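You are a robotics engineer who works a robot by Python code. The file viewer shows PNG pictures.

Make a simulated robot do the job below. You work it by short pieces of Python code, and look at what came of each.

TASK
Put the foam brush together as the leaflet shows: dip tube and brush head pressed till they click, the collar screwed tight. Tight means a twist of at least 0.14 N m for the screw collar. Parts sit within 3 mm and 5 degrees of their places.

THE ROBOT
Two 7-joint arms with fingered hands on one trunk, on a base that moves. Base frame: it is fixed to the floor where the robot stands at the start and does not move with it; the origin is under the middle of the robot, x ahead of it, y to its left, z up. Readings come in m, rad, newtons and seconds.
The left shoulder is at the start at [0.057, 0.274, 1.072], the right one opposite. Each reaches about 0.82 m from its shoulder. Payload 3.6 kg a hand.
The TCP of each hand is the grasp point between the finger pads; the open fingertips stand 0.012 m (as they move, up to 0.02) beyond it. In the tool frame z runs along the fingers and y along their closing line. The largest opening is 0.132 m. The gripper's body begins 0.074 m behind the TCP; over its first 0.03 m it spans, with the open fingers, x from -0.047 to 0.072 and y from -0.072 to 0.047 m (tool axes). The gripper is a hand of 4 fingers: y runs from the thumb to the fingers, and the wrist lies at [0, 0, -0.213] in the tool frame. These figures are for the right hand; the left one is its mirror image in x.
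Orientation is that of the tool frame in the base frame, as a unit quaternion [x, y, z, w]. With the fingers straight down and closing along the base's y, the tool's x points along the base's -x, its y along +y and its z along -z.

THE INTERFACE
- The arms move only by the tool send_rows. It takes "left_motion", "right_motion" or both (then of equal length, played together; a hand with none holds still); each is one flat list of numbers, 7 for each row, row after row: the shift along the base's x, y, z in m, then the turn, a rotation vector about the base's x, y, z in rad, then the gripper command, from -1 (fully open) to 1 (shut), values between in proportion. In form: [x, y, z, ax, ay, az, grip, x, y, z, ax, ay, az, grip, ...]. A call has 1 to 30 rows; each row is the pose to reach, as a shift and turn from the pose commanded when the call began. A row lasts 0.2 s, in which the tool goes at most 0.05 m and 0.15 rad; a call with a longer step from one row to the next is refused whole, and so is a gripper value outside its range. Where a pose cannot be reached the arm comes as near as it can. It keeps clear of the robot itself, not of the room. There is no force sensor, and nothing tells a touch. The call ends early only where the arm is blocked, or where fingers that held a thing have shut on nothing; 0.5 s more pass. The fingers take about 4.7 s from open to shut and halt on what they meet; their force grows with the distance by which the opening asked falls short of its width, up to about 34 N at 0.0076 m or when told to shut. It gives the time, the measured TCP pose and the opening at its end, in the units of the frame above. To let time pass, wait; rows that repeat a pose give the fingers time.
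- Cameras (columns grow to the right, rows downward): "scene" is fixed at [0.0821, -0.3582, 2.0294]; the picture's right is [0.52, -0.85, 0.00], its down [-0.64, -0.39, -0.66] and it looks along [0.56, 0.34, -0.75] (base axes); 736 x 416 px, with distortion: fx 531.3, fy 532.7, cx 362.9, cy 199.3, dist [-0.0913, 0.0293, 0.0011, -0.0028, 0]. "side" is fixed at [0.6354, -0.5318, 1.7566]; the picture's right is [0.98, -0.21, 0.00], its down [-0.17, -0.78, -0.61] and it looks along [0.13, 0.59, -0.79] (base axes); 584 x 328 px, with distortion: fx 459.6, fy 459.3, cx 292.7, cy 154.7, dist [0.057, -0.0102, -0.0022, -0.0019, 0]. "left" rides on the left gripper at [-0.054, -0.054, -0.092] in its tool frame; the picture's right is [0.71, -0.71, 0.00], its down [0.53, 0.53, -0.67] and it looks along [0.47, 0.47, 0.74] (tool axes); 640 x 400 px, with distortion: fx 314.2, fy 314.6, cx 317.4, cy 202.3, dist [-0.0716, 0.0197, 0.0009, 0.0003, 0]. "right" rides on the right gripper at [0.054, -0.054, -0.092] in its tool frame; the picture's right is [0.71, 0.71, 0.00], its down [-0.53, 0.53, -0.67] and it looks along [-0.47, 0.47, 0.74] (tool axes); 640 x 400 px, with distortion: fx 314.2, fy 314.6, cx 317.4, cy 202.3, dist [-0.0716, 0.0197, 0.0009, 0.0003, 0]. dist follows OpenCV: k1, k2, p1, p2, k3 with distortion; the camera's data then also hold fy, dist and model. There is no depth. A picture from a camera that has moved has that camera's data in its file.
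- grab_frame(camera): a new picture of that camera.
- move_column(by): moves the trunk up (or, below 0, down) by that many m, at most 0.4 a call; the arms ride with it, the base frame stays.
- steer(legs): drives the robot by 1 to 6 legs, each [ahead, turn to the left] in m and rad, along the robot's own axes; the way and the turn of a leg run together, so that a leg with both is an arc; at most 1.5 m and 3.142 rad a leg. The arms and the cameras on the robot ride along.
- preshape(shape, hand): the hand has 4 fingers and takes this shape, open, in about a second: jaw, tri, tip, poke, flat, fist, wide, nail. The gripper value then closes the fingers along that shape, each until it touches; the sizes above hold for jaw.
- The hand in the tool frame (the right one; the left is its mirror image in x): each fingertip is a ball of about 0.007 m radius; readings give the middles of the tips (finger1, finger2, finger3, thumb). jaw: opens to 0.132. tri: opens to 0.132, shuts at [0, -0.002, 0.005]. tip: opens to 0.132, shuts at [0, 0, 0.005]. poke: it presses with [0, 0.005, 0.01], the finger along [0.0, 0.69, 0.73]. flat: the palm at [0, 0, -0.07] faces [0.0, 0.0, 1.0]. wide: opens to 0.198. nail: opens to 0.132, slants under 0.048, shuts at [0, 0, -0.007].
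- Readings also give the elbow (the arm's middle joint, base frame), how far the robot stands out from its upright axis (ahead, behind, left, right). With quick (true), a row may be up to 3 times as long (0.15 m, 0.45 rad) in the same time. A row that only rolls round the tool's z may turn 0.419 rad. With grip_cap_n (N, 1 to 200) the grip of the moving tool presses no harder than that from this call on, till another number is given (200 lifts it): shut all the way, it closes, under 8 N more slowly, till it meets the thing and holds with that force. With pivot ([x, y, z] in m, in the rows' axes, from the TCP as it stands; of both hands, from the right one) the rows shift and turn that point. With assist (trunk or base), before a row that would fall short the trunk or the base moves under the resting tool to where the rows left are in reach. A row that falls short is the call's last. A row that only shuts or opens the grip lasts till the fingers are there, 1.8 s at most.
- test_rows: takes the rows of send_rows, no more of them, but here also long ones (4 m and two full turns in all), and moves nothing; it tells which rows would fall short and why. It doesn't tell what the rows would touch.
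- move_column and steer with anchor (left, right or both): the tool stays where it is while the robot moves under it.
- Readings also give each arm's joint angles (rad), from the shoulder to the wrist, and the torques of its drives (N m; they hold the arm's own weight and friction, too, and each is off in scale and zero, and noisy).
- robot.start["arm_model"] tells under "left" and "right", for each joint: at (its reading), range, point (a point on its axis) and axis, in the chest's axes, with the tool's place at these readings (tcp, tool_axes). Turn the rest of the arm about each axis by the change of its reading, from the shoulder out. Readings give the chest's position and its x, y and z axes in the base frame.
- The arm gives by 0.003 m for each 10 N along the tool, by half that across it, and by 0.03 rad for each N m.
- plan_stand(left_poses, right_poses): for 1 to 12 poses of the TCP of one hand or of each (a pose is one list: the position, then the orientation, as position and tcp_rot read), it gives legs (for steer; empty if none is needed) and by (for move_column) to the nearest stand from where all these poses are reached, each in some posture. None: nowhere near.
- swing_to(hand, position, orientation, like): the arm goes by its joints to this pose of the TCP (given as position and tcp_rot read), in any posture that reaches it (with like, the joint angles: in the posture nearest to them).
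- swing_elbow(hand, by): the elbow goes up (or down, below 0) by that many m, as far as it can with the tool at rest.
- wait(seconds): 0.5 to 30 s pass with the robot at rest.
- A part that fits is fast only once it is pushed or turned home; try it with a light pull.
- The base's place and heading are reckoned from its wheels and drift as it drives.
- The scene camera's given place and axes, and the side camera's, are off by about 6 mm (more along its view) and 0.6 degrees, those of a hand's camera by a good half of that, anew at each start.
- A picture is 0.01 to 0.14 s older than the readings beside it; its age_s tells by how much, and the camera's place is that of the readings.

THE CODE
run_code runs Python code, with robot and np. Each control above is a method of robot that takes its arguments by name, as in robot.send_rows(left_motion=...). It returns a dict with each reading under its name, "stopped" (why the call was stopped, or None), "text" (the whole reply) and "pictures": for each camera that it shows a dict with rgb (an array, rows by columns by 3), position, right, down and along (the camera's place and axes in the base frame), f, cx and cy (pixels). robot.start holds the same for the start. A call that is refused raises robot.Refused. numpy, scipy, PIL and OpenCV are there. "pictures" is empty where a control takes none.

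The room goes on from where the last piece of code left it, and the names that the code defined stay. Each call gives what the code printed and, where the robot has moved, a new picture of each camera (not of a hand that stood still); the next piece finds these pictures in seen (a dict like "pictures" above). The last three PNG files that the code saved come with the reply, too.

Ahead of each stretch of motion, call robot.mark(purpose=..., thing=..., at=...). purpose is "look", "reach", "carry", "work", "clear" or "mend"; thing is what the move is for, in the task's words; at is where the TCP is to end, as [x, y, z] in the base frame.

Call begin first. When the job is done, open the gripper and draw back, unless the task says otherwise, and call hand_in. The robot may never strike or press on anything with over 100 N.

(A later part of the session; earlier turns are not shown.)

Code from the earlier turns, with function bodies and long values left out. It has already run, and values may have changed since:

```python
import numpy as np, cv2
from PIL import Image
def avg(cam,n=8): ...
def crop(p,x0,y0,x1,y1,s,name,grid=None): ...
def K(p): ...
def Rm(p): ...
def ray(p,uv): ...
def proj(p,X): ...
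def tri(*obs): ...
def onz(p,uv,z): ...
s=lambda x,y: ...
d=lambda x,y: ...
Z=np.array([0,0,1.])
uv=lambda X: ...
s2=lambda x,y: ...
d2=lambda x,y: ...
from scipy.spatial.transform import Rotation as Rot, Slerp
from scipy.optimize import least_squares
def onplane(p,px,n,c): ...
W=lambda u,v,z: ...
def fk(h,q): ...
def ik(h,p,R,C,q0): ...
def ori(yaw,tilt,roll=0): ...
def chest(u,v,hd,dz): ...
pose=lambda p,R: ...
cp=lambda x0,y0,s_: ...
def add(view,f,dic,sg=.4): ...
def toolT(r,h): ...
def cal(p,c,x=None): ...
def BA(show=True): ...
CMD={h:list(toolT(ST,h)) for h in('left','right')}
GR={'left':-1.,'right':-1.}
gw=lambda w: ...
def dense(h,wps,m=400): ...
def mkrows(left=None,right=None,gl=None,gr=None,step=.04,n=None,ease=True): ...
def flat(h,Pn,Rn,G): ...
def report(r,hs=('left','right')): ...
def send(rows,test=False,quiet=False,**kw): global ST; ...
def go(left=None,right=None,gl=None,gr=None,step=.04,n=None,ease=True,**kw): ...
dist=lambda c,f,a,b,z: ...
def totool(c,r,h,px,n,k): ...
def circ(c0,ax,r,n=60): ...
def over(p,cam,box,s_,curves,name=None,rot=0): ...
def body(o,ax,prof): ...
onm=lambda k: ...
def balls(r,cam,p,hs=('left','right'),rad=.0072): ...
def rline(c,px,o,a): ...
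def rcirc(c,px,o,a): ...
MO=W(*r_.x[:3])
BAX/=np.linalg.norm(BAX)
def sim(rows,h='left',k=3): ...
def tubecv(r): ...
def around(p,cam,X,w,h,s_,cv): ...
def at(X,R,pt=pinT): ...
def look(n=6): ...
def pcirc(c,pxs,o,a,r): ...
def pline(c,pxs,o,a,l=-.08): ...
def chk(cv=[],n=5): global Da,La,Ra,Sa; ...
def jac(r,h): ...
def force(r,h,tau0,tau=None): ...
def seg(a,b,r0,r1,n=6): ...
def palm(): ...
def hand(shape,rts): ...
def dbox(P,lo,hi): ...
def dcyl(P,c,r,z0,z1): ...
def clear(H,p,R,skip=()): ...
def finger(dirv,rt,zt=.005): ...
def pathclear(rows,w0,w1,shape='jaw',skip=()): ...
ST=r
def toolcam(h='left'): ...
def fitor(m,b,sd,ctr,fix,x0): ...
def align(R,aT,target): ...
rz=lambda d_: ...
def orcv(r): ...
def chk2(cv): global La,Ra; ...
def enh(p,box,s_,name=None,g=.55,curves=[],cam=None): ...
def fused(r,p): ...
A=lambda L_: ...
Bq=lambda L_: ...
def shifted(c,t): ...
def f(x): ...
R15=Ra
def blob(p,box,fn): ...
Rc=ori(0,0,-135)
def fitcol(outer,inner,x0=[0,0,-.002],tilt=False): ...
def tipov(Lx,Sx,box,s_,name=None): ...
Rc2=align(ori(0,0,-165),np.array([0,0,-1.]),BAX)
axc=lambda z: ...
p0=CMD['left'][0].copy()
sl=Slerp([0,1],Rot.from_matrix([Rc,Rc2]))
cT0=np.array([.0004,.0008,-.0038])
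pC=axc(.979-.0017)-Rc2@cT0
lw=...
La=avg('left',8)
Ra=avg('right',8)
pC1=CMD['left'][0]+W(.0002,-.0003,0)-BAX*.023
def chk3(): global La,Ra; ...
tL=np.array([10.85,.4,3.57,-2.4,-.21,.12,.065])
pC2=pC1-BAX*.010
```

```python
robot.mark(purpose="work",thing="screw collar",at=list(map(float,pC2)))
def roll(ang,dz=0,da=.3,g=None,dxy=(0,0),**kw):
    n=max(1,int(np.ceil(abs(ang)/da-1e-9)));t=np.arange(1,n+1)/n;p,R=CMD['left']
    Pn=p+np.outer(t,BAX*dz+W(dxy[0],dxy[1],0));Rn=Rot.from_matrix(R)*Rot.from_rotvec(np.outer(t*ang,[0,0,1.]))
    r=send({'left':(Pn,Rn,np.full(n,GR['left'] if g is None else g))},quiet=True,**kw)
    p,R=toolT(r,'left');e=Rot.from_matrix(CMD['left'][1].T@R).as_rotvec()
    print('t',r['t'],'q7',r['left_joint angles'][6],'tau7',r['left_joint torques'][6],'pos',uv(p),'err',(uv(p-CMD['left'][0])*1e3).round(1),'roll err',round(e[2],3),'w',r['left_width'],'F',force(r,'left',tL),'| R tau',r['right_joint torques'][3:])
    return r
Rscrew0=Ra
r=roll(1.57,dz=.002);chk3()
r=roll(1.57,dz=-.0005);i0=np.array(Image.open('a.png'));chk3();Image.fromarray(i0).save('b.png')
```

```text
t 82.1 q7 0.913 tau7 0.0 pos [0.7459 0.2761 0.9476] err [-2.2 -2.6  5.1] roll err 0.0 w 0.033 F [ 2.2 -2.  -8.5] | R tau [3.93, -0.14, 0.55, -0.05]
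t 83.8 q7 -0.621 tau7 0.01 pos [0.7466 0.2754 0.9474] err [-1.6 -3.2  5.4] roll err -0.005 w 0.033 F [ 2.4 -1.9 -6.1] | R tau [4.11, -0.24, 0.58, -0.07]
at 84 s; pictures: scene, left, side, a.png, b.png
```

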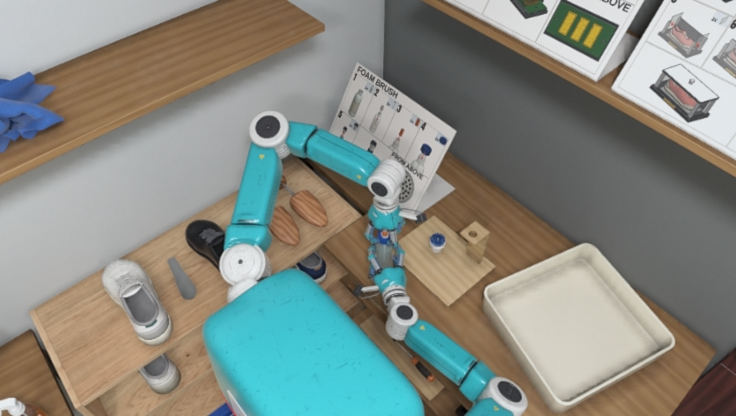

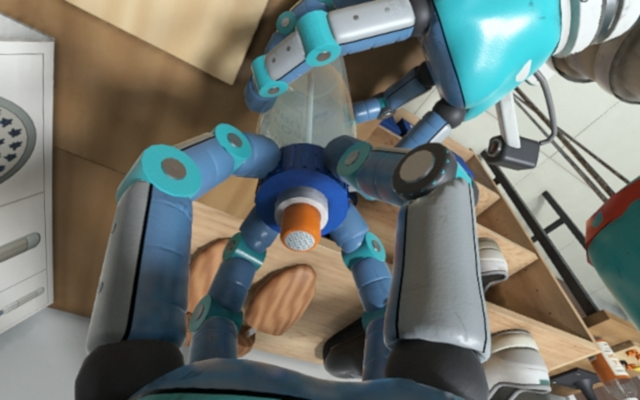

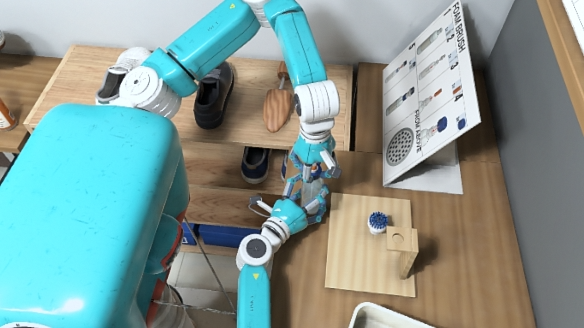

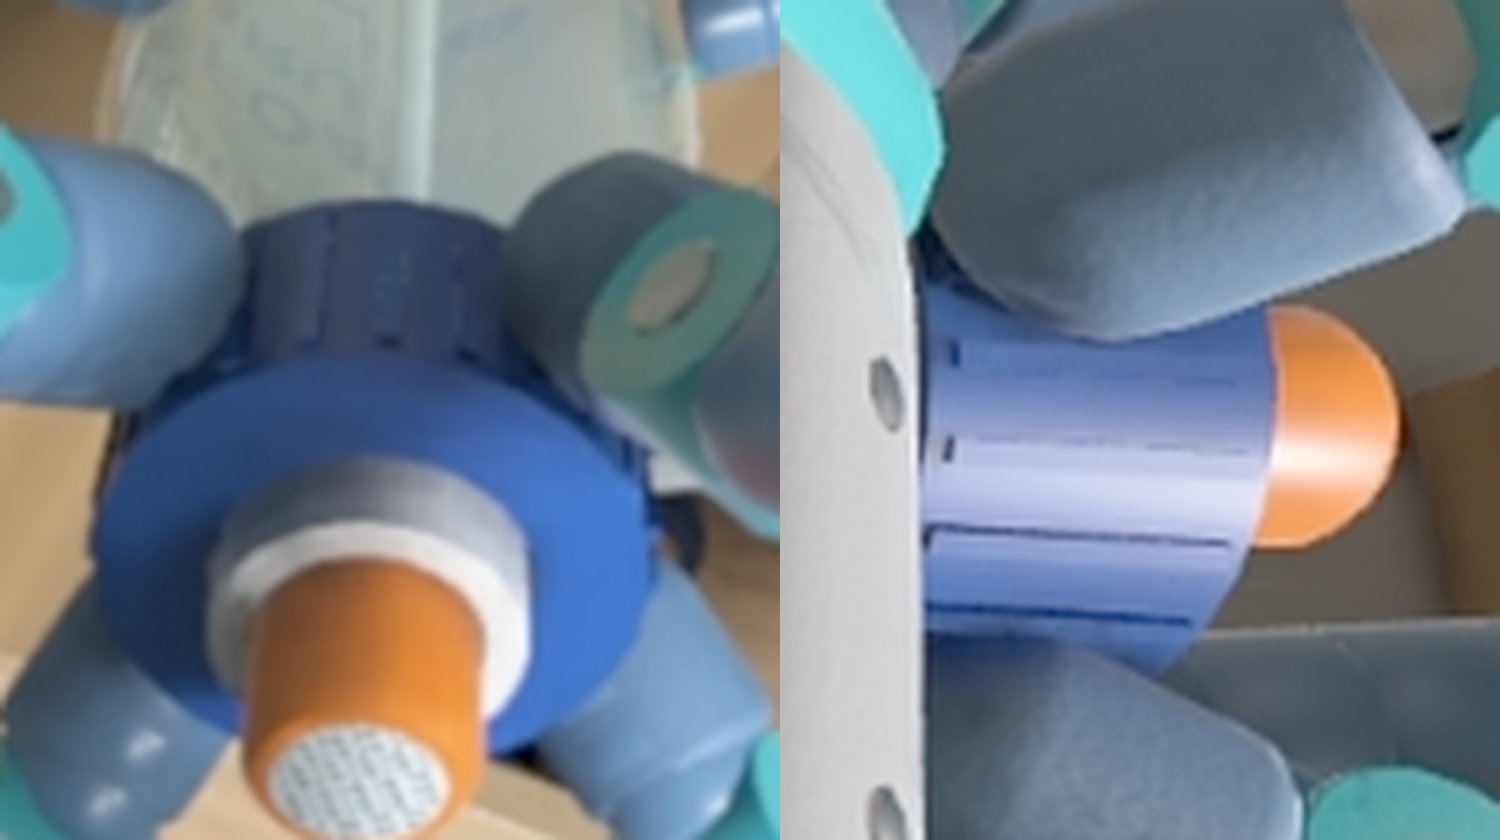

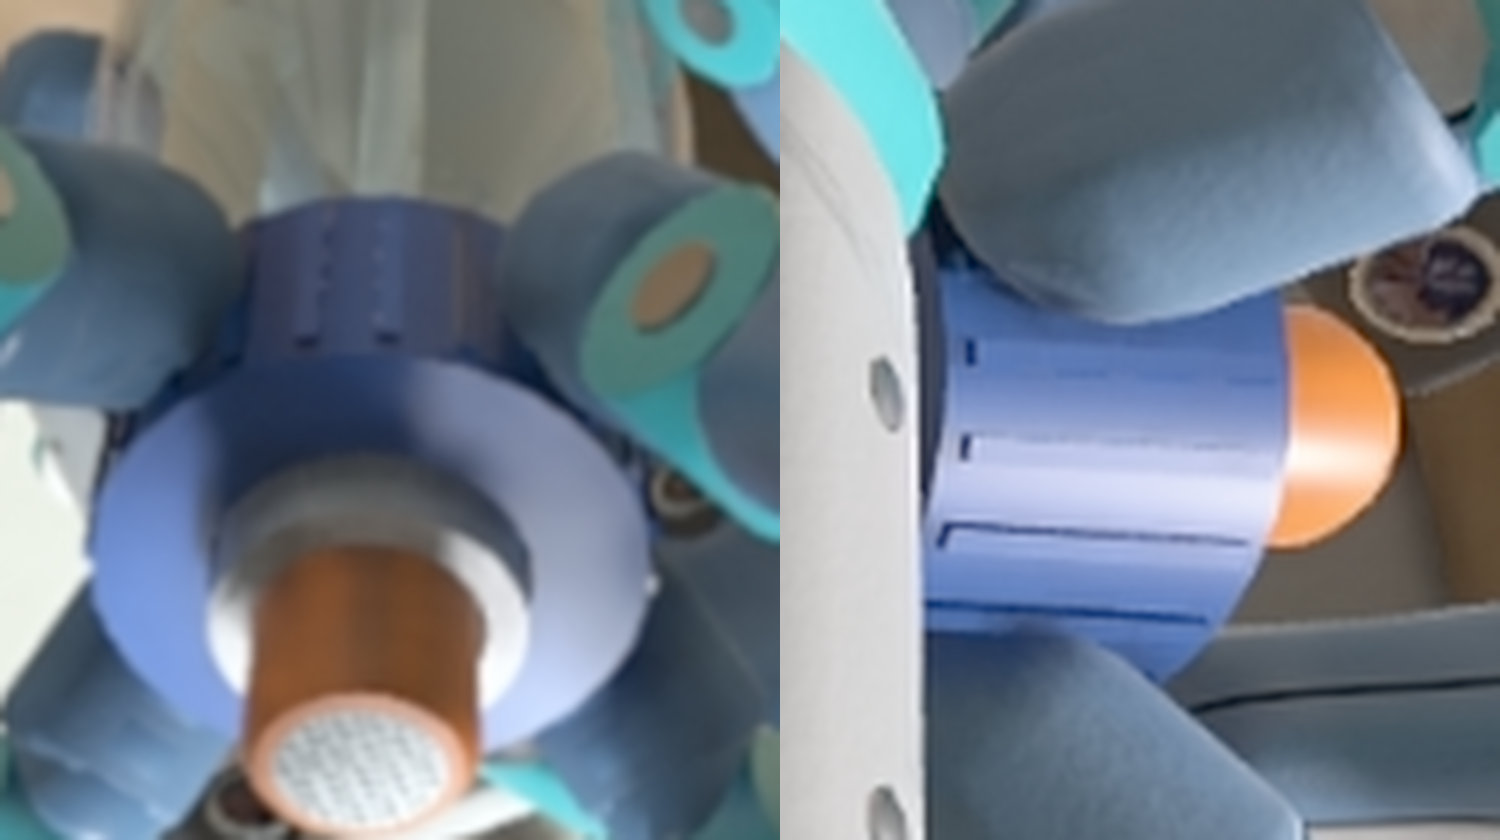

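```python
def colh(n=3):
    "column of the collar's upper edge in the right camera, and its height"
    p=avg('right',n);im=p['flt'][206:214].mean(0);b=im[:,2]-im[:,0];g=b[545:622]-b[547:624]
    idx=np.where(b[548:625]>18)[0].max()+548;x=idx+(b[idx]-18)/(b[idx]-b[idx+1]+1e-9)
    cr=shifted(cal(R15,'right'),np.array([.0004,-.0006,.0003]))
    h=least_squares(lambda z:pcirc(cr,[(x,209.5)],MO+BAX*z[0],BAX,.0175),[.01],x_scale=.001).x[0];print('collar top col',round(x,1),'above rim mm',round(h*1e3,2));return h
colh()
r=roll(2.25,dz=-.0005,da=.38,dxy=(-.0004,.0005));colh();chk3()
```

```text
collar top col 601.4 above rim mm 11.34
t 85.5 q7 -2.831 tau7 0.04 pos [0.7451 0.277  0.9469] err [-2.7 -2.1  5.4] roll err -0.001 w 0.033 F [ 1.  -0.1 -4.3] | R tau [3.79, -0.18, 0.36, -0.04]
collar top col 597.6 above rim mm 10.2
at 86 s; pictures: scene, left, side, a.png
```

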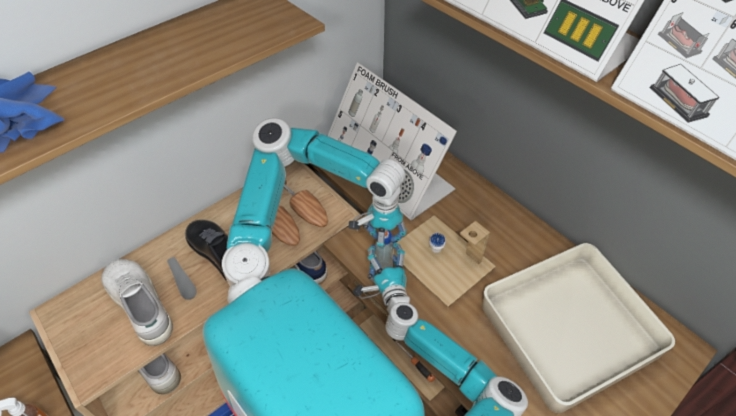

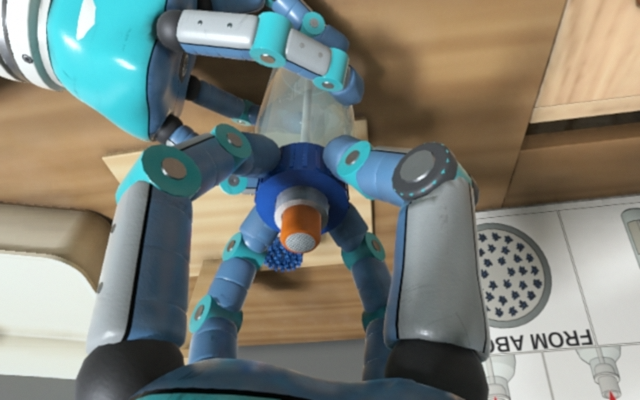

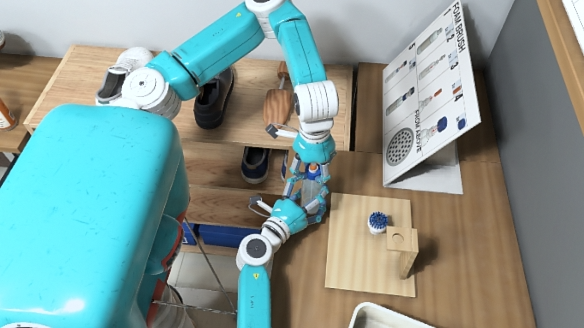

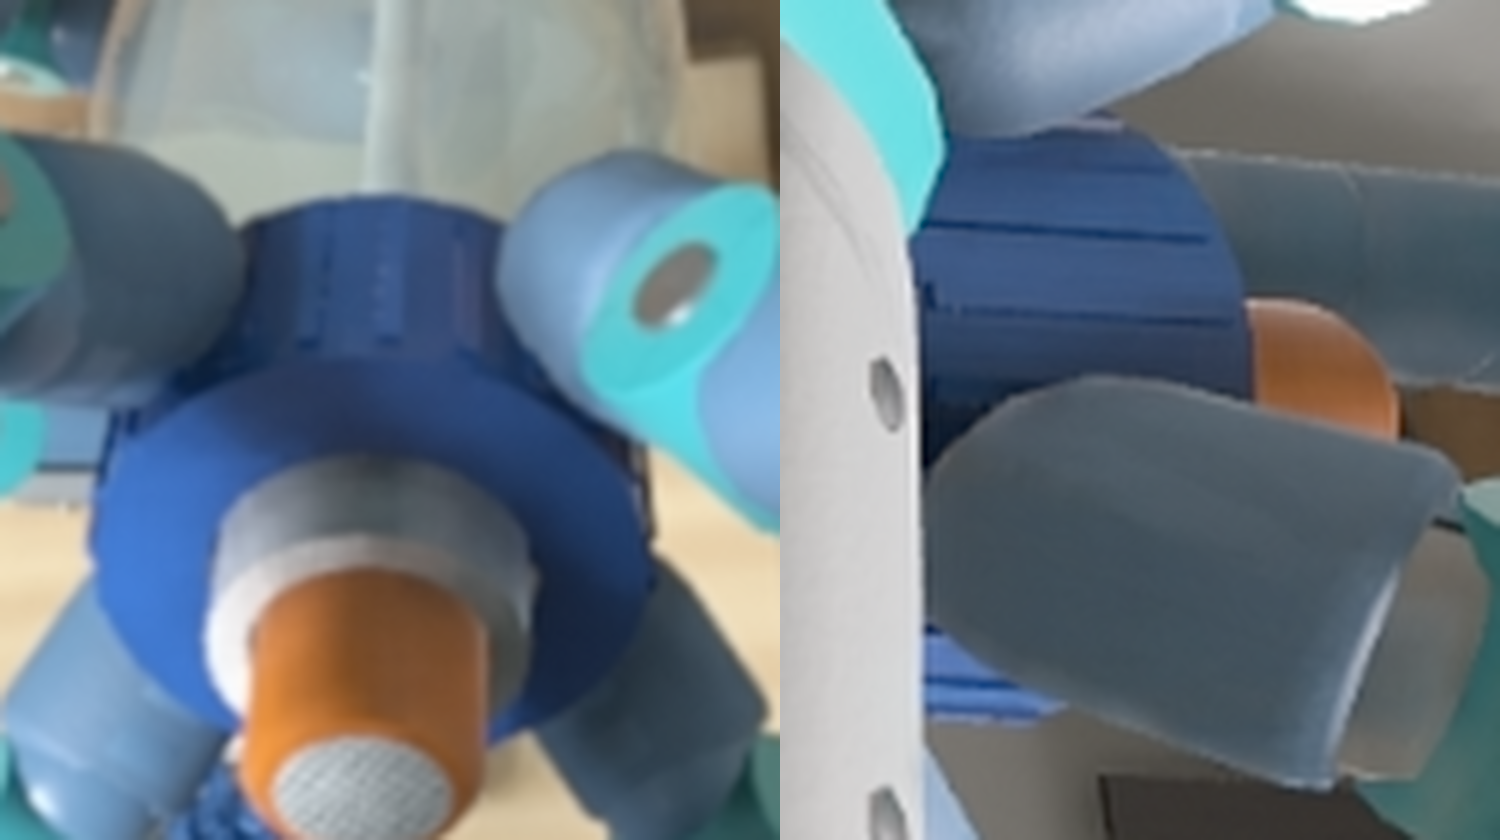

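```python
def regrip(dz_up,back=5.65,cap=10):
    roll(0,dz=dz_up,g=gw(.05))
    roll(-back,da=.41)
    roll(0,g=1.,grip_cap_n=cap)
regrip(.003)
colh();chk3();i0=np.array(Image.open('a.png'))
r=roll(2.85,dz=-.0025,da=.36);colh();chk3();Image.fromarray(i0).save('b.png')
```

```text
t 86.2 q7 -2.833 tau7 0.06 pos [0.7457 0.2766 0.9463] err [-2.  -2.5  1.8] roll err -0.001 w 0.0366 F [0.2 0.2 0.6] | R tau [3.38, -0.05, 0.21, -0.06]
t 89.7 q7 2.686 tau7 0.08 pos [0.7477 0.2787 0.946 ] err [-0.1 -0.5  1.5] roll err -0.008 w 0.0498 F [-0.2  0.5 -0.5] | R tau [3.06, -0.04, 0.01, -0.02]
t 91.4 q7 2.683 tau7 0.07 pos [0.7468 0.2771 0.9451] err [-0.9 -2.   0.6] roll err -0.003 w 0.0314 F [-0.5 -0.1  1. ] | R tau [2.69, -0.08, -0.04, 0.0]
collar top col 598.3 above rim mm 10.43
t 93.5 q7 -0.08 tau7 0.11 pos [0.7456 0.2777 0.944 ] err [-2.2 -1.4  2. ] roll err -0.003 w 0.0314 F [ 1.8  1.3 -0.1] | R tau [2.89, 0.09, 0.19, -0.04]
collar top col 611.3 above rim mm 14.27
at 93 s; pictures: scene, left, side, a.png, b.png
```

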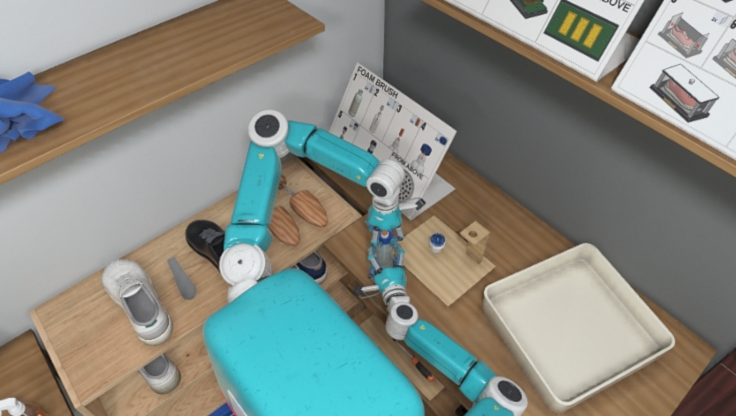

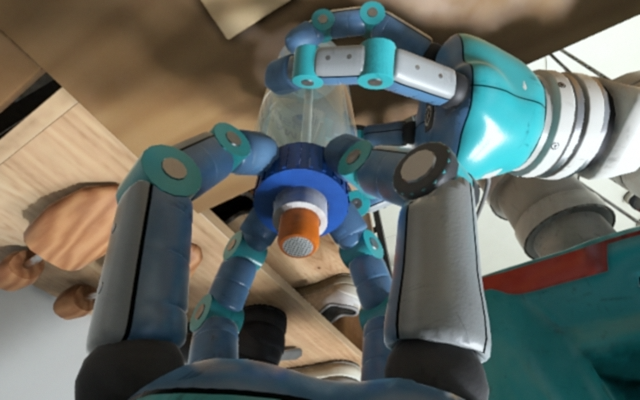

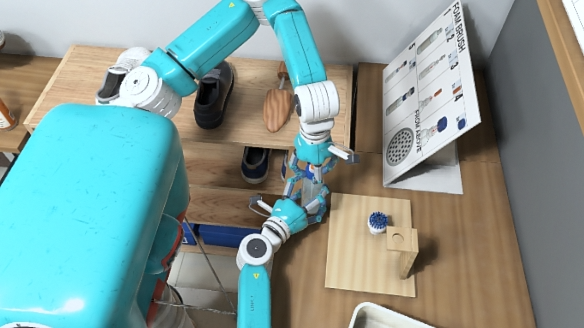

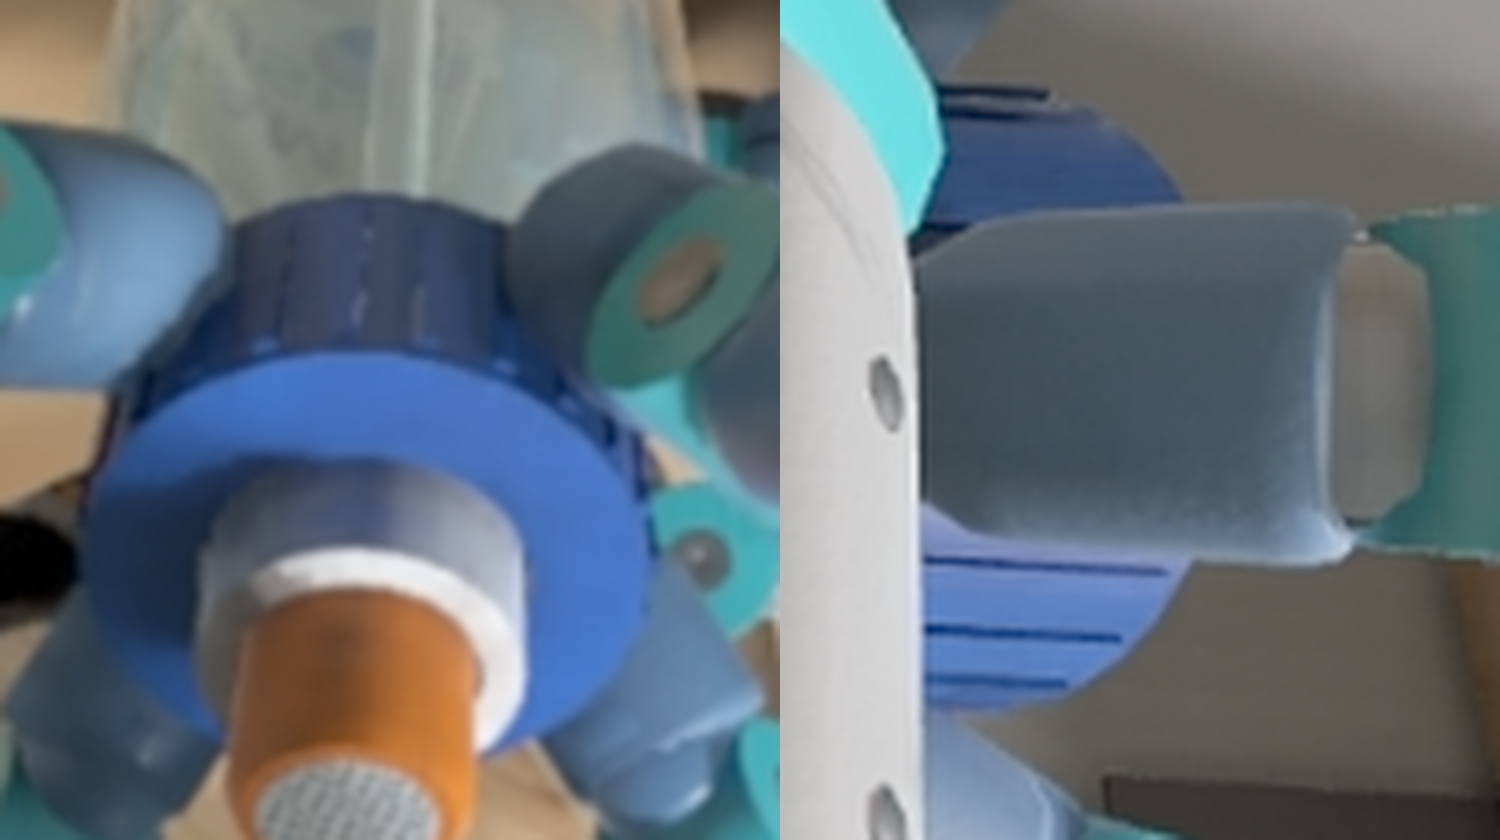

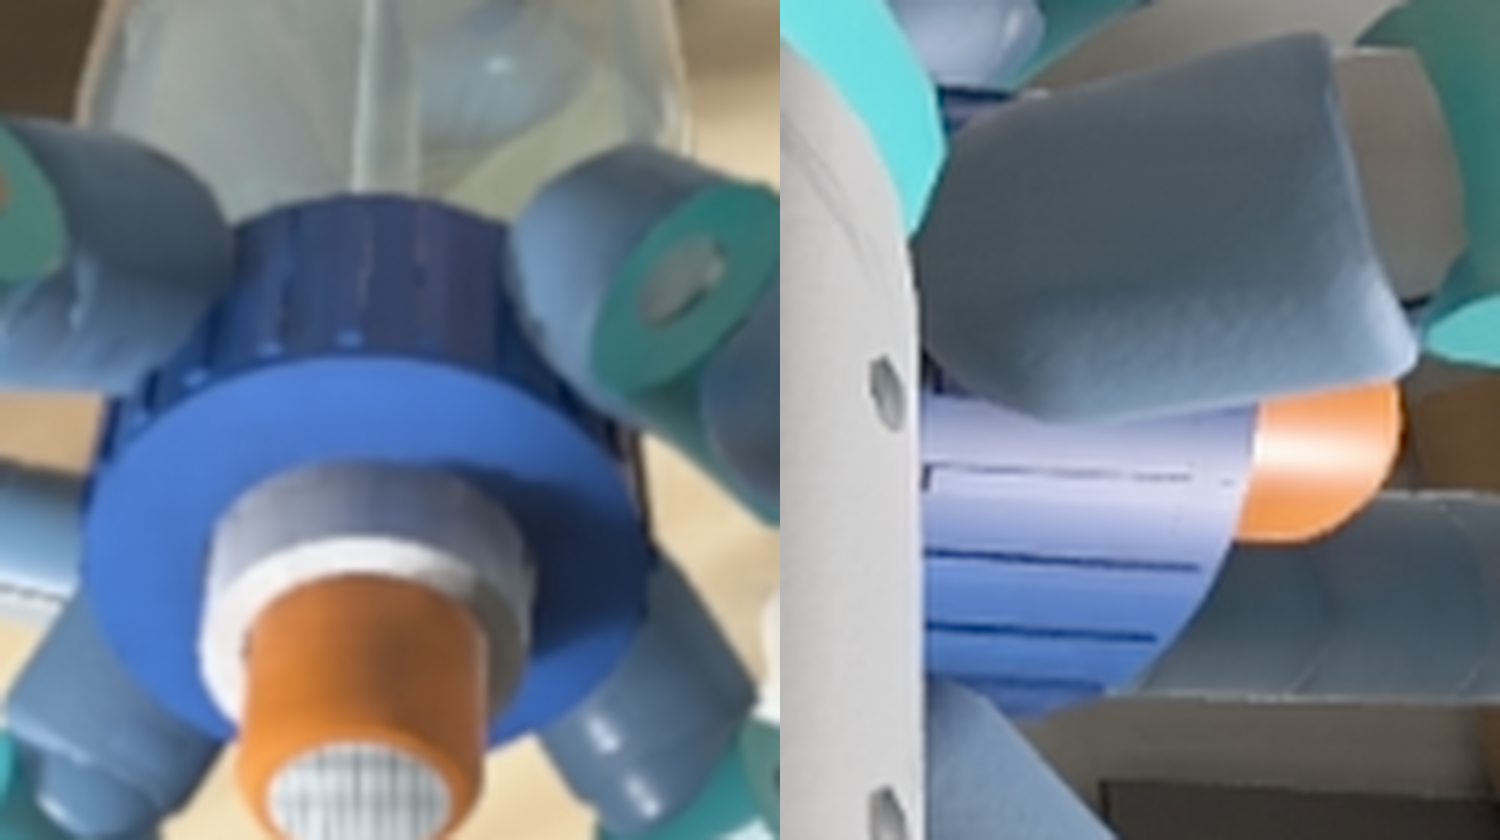

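```python
print(robot.grab_frame(camera='right').keys())
r=roll(2.8,dz=-.002,da=.36);colh();chk3()
```

```text
dict_keys(['stopped', 'text', 'taken', 'pictures'])
t 95.6 q7 -2.831 tau7 0.02 pos [0.7458 0.2786 0.9426] err [-2.  -0.6  2.6] roll err 0.001 w 0.0315 F [ 0.1  0.3 -0.5] | R tau [3.48, -0.07, 0.18, 0.0]
collar top col 589.0 above rim mm 7.66
at 96 s; pictures: scene, left, side, a.png
```

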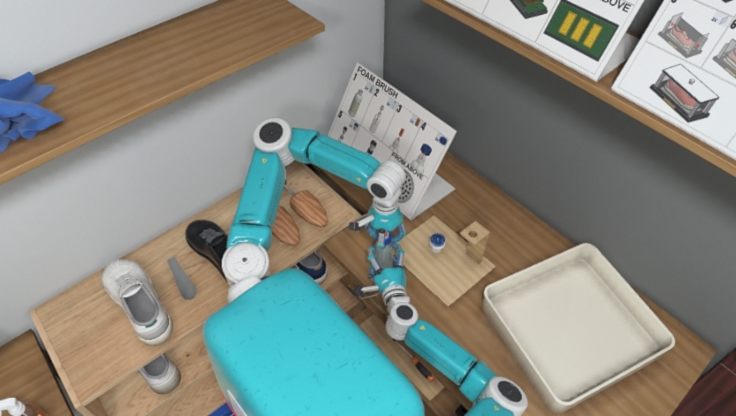

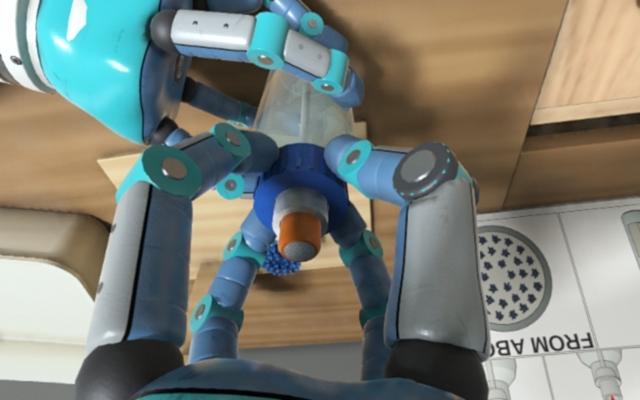

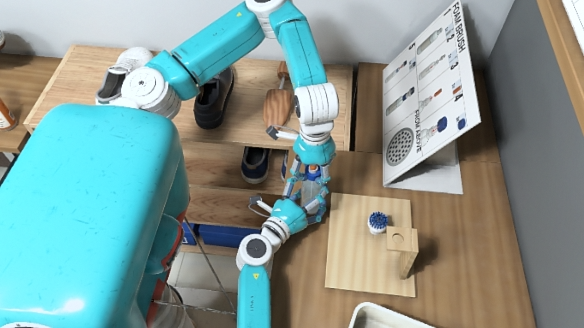

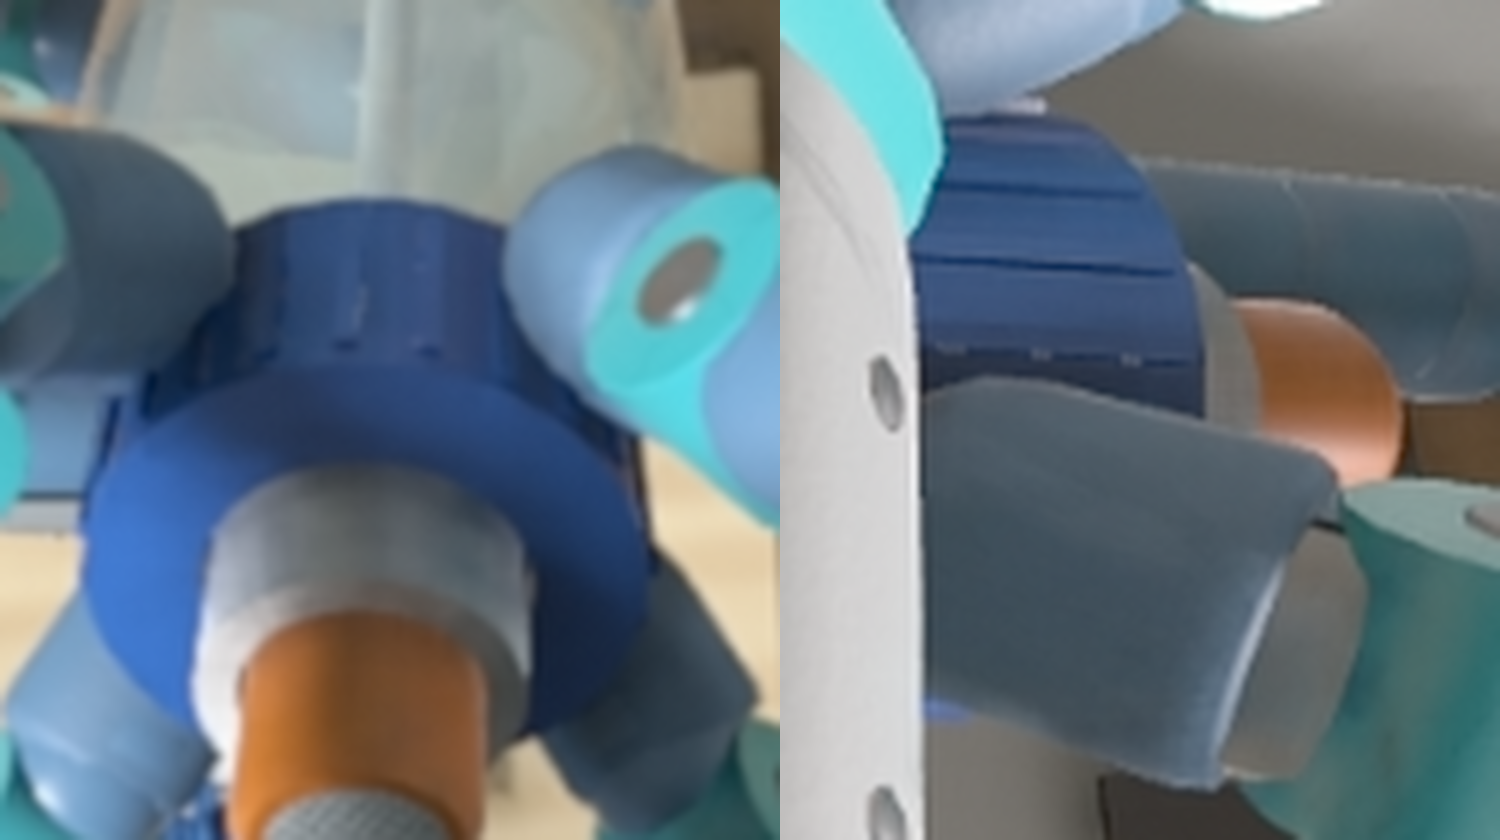

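```python
regrip(.0008,cap=8)
def label(n=2):
    p=avg('right',n);im=p['flt'][140:185,300:350].mean(1);b=im[:,0]-im[:,1];g=np.diff(b);i=g.argmin();w=np.clip(-g[i-2:i+3],0,None);return round(140+i-2+.5+(w*np.arange(5)).sum()/w.sum(),2)
print('label row',label());chk3();i0=np.array(Image.open('a.png'))
tot=0
while tot<5.5:
    r=roll(.62,dz=-.0004,da=.31);tot+=.62;lb=label();print('   turned',round(tot,2),'label row',lb)
    if r['left_joint torques'][6]<-.05 or r['stopped']:break
colh();chk3();Image.fromarray(i0).save('b.png')
```

```text
t 97.1 q7 -2.827 tau7 0.06 pos [0.7452 0.2787 0.9422] err [-2.6 -0.4  1.4] roll err 0.001 w 0.0497 F [-0.6  0.9  2. ] | R tau [2.63, -0.07, 0.0, -0.01]
t 100.4 q7 2.688 tau7 0.08 pos [0.7455 0.278  0.9429] err [-2.3 -1.1  2.1] roll err -0.001 w 0.0495 F [ 0.7  0.2 -0.8] | R tau [2.84, -0.06, 0.06, -0.02]
t 102.1 q7 2.684 tau7 0.06 pos [0.746  0.2786 0.9423] err [-1.8 -0.5  1.5] roll err 0.001 w 0.0265 F [ 0.1 -0.8 -0.1] | R tau [3.14, -0.11, 0.12, -0.04]
label row 158.45
t 103.1 q7 2.086 tau7 0.05 pos [0.7463 0.2787 0.9421] err [-1.5 -0.4  1.7] roll err -0.001 w 0.0264 F [-0.5  0.2  0.5] | R tau [2.69, 0.02, -0.06, -0.03]
   turned 0.62 label row 158.31
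t 104.0 q7 1.491 tau7 0.03 pos [0.7461 0.2788 0.9421] err [-1.7 -0.4  2.1] roll err -0.001 w 0.0263 F [-0.6  1.3  2.4] | R tau [2.3, 0.09, -0.16, -0.03]
   turned 1.24 label row 157.74
t 104.9 q7 0.887 tau7 0.11 pos [0.7464 0.2774 0.9414] err [-1.4 -1.7  1.8] roll err -0.0 w 0.0268 F [0.3 2.3 0.4] | R tau [2.33, 0.05, -0.18, 0.01]
   turned 1.86 label row 157.6
t 105.8 q7 0.274 tau7 0.02 pos [0.7461 0.2791 0.9397] err [-1.7 -0.   0.5] roll err 0.001 w 0.0274 F [-0.5  4.1  1.2] | R tau [2.52, 0.14, -0.35, -0.01]
   turned 2.48 label row 157.58
t 106.7 q7 -0.323 tau7 0.02 pos [0.7455 0.2779 0.9395] err [-2.3 -1.2  0.7] roll err 0.004 w 0.0276 F [1.5 2.1 1.3] | R tau [2.98, -0.02, 0.05, -0.06]
   turned 3.1 label row 158.17
t 107.6 q7 -0.934 tau7 0.09 pos [0.7452 0.2782 0.9392] err [-2.6 -0.9  0.8] roll err -0.002 w 0.028 F [1.5 2.4 1.3] | R tau [2.67, 0.01, 0.05, -0.1]
   turned 3.72 label row 157.82
t 108.6 q7 -1.548 tau7 0.04 pos [0.7465 0.2785 0.9399] err [-1.3 -0.7  1.9] roll err 0.003 w 0.0278 F [2.8 0.7 0.8] | R tau [3.3, 0.0, 0.39, -0.12]
   turned 4.34 label row 158.45
t 109.5 q7 -2.147 tau7 0.08 pos [0.7461 0.2781 0.9393] err [-1.8 -1.   1.7] roll err -0.006 w 0.028 F [ 1.5 -0.9  0.5] | R tau [3.26, -0.11, 0.54, -0.06]
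   turned 4.96 label row 158.76
t 110.4 q7 -2.759 tau7 0.07 pos [0.7463 0.2784 0.9391] err [-1.5 -0.7  1.9] roll err -0.002 w 0.0272 F [ 1.1 -0.5  0.9] | R tau [3.08, -0.13, 0.41, -0.04]
   turned 5.58 label row 158.64
collar top col 580.9 above rim mm 5.26
at 110 s; pictures: scene, left, side, a.png, b.png
```

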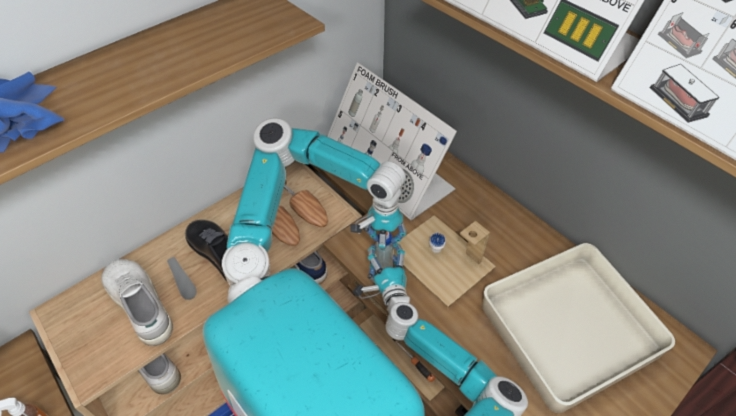

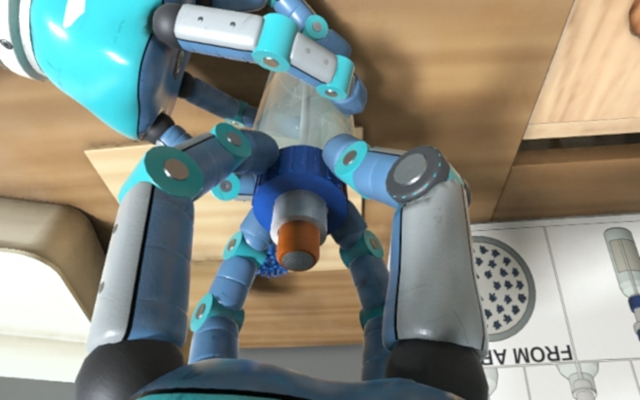

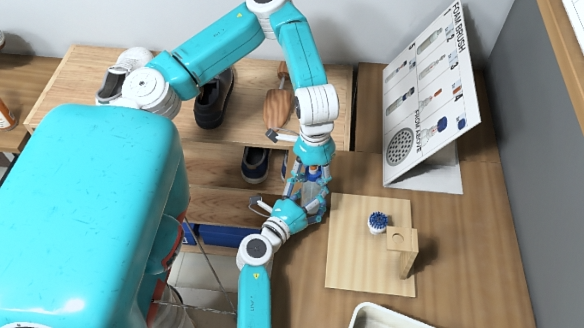

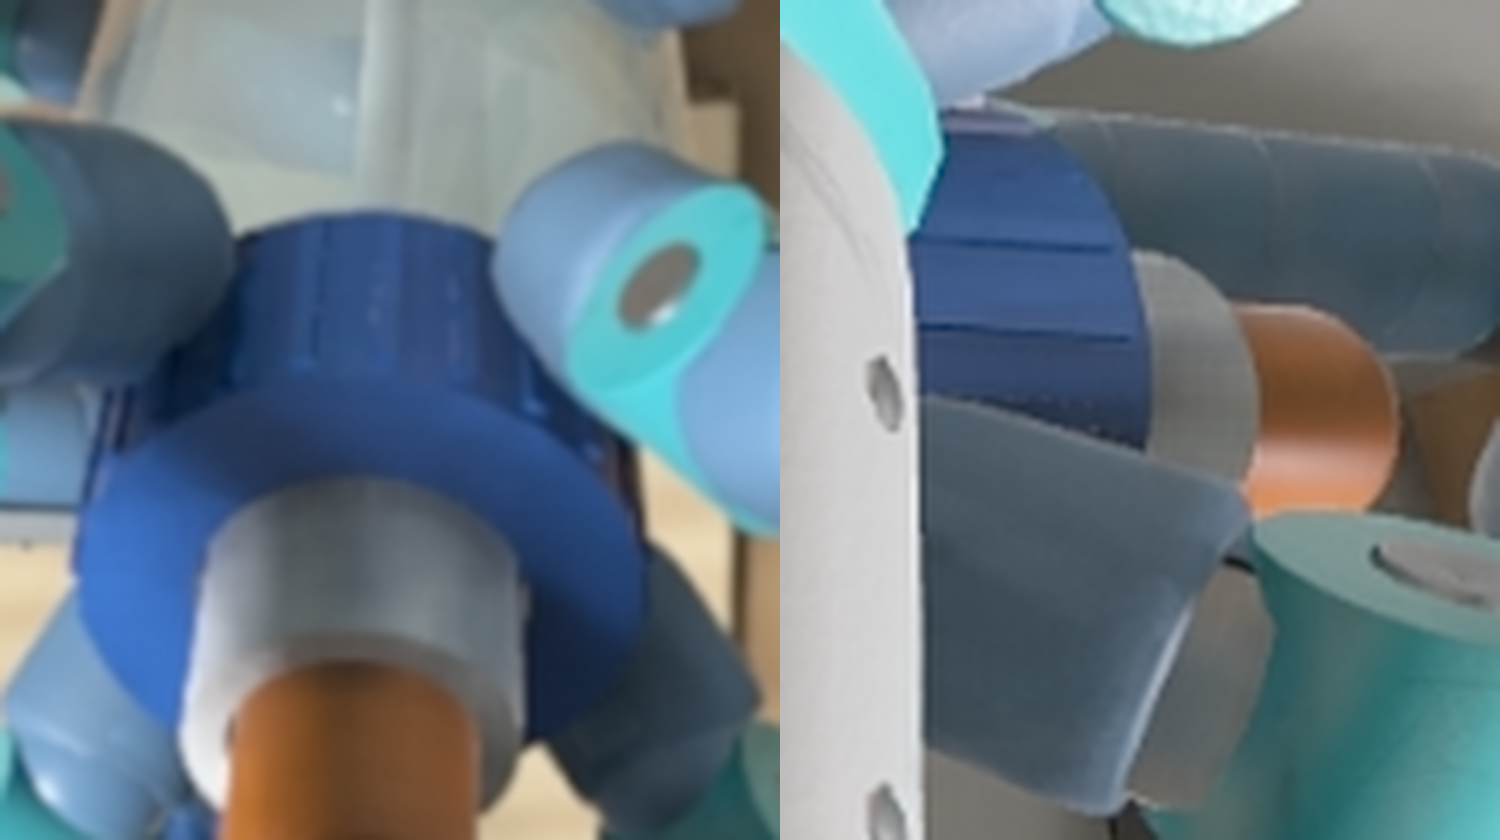

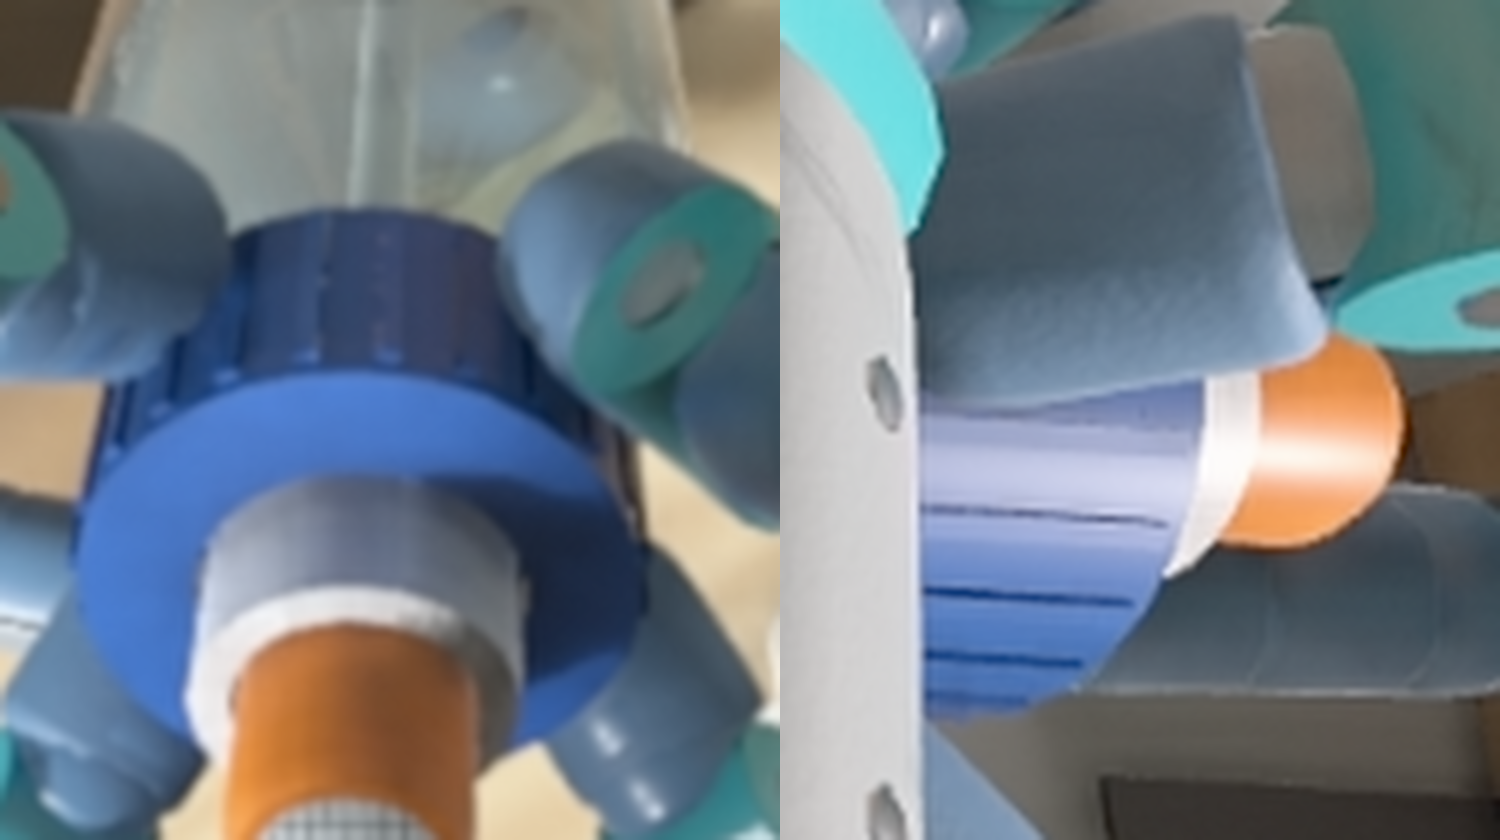

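```python
roll(0,g=gw(.05));roll(-4.4,dz=.003,da=.4);roll(0,g=1.,grip_cap_n=10)
print('label row',label());chk3();i0=np.array(Image.open('a.png'));La0=La
tot=0
while tot<4.3:
    r=roll(.4,dz=-.0003,da=.2);tot+=.4;lb=label();print('   turned',round(tot,2),'label row',lb)
    if r['left_joint torques'][6]<-.04 or r['stopped'] or abs(lb-158.5)>4:break
colh();chk3();Image.fromarray(i0).save('b.png')
```

```text
t 111.9 q7 -2.758 tau7 0.07 pos [0.747  0.2788 0.9403] err [-0.8 -0.4  3.1] roll err -0.004 w 0.0506 F [-0.8  0.9  2.4] | R tau [2.92, -0.06, 0.11, -0.03]
t 114.6 q7 1.553 tau7 0.04 pos [0.7463 0.2783 0.9411] err [-1.5 -0.8  0.9] roll err -0.002 w 0.0507 F [-0.5  0.9  1.8] | R tau [3.07, 0.1, 0.02, -0.05]
t 116.3 q7 1.548 tau7 0.04 pos [0.7462 0.2782 0.941 ] err [-1.6 -1.   0.8] roll err 0.002 w 0.0305 F [0.3 1.1 1.9] | R tau [2.97, -0.11, 0.16, -0.01]
label row 158.55
t 117.2 q7 1.155 tau7 0.05 pos [0.7464 0.2786 0.9412] err [-1.4 -0.6  1.3] roll err -0.003 w 0.0297 F [0.7 1.1 1.8] | R tau [3.18, 0.11, 0.0, -0.05]
   turned 0.4 label row 158.31
t 118.1 q7 0.771 tau7 0.1 pos [0.7463 0.2783 0.941 ] err [-1.5 -0.8  1.4] roll err -0.001 w 0.0297 F [-0.3  1.1  2.6] | R tau [2.87, 0.14, -0.11, -0.06]
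   turned 0.8 label row 158.22
t 119.1 q7 0.375 tau7 0.03 pos [0.7461 0.2787 0.9406] err [-1.7 -0.5  1.3] roll err 0.002 w 0.0304 F [-0.3  2.2  2.9] | R tau [2.21, 0.13, -0.2, 0.0]
   turned 1.2 label row 157.84
t 120.0 q7 -0.007 tau7 0.08 pos [0.7456 0.2777 0.9406] err [-2.2 -1.5  1.6] roll err 0.001 w 0.0304 F [-0.4  1.8  1.8] | R tau [2.6, -0.11, 0.02, 0.03]
   turned 1.6 label row 158.25
t 120.9 q7 -0.4 tau7 -0.02 pos [0.7456 0.279  0.9401] err [-2.2 -0.1  1.4] roll err -0.007 w 0.03 F [1.  2.5 0.2] | R tau [2.76, 0.05, -0.02, -0.07]
   turned 2.0 label row 157.42
t 121.9 q7 -0.784 tau7 -0.22 pos [0.7456 0.2794 0.94  ] err [-2.2  0.2  1.6] roll err -0.011 w 0.0305 F [1.9 1.2 0.5] | R tau [2.97, -0.08, 0.24, -0.14]
   turned 2.4 label row 154.86
collar top col 578.2 above rim mm 4.43
at 122 s; pictures: scene, left, side, a.png, b.png
```

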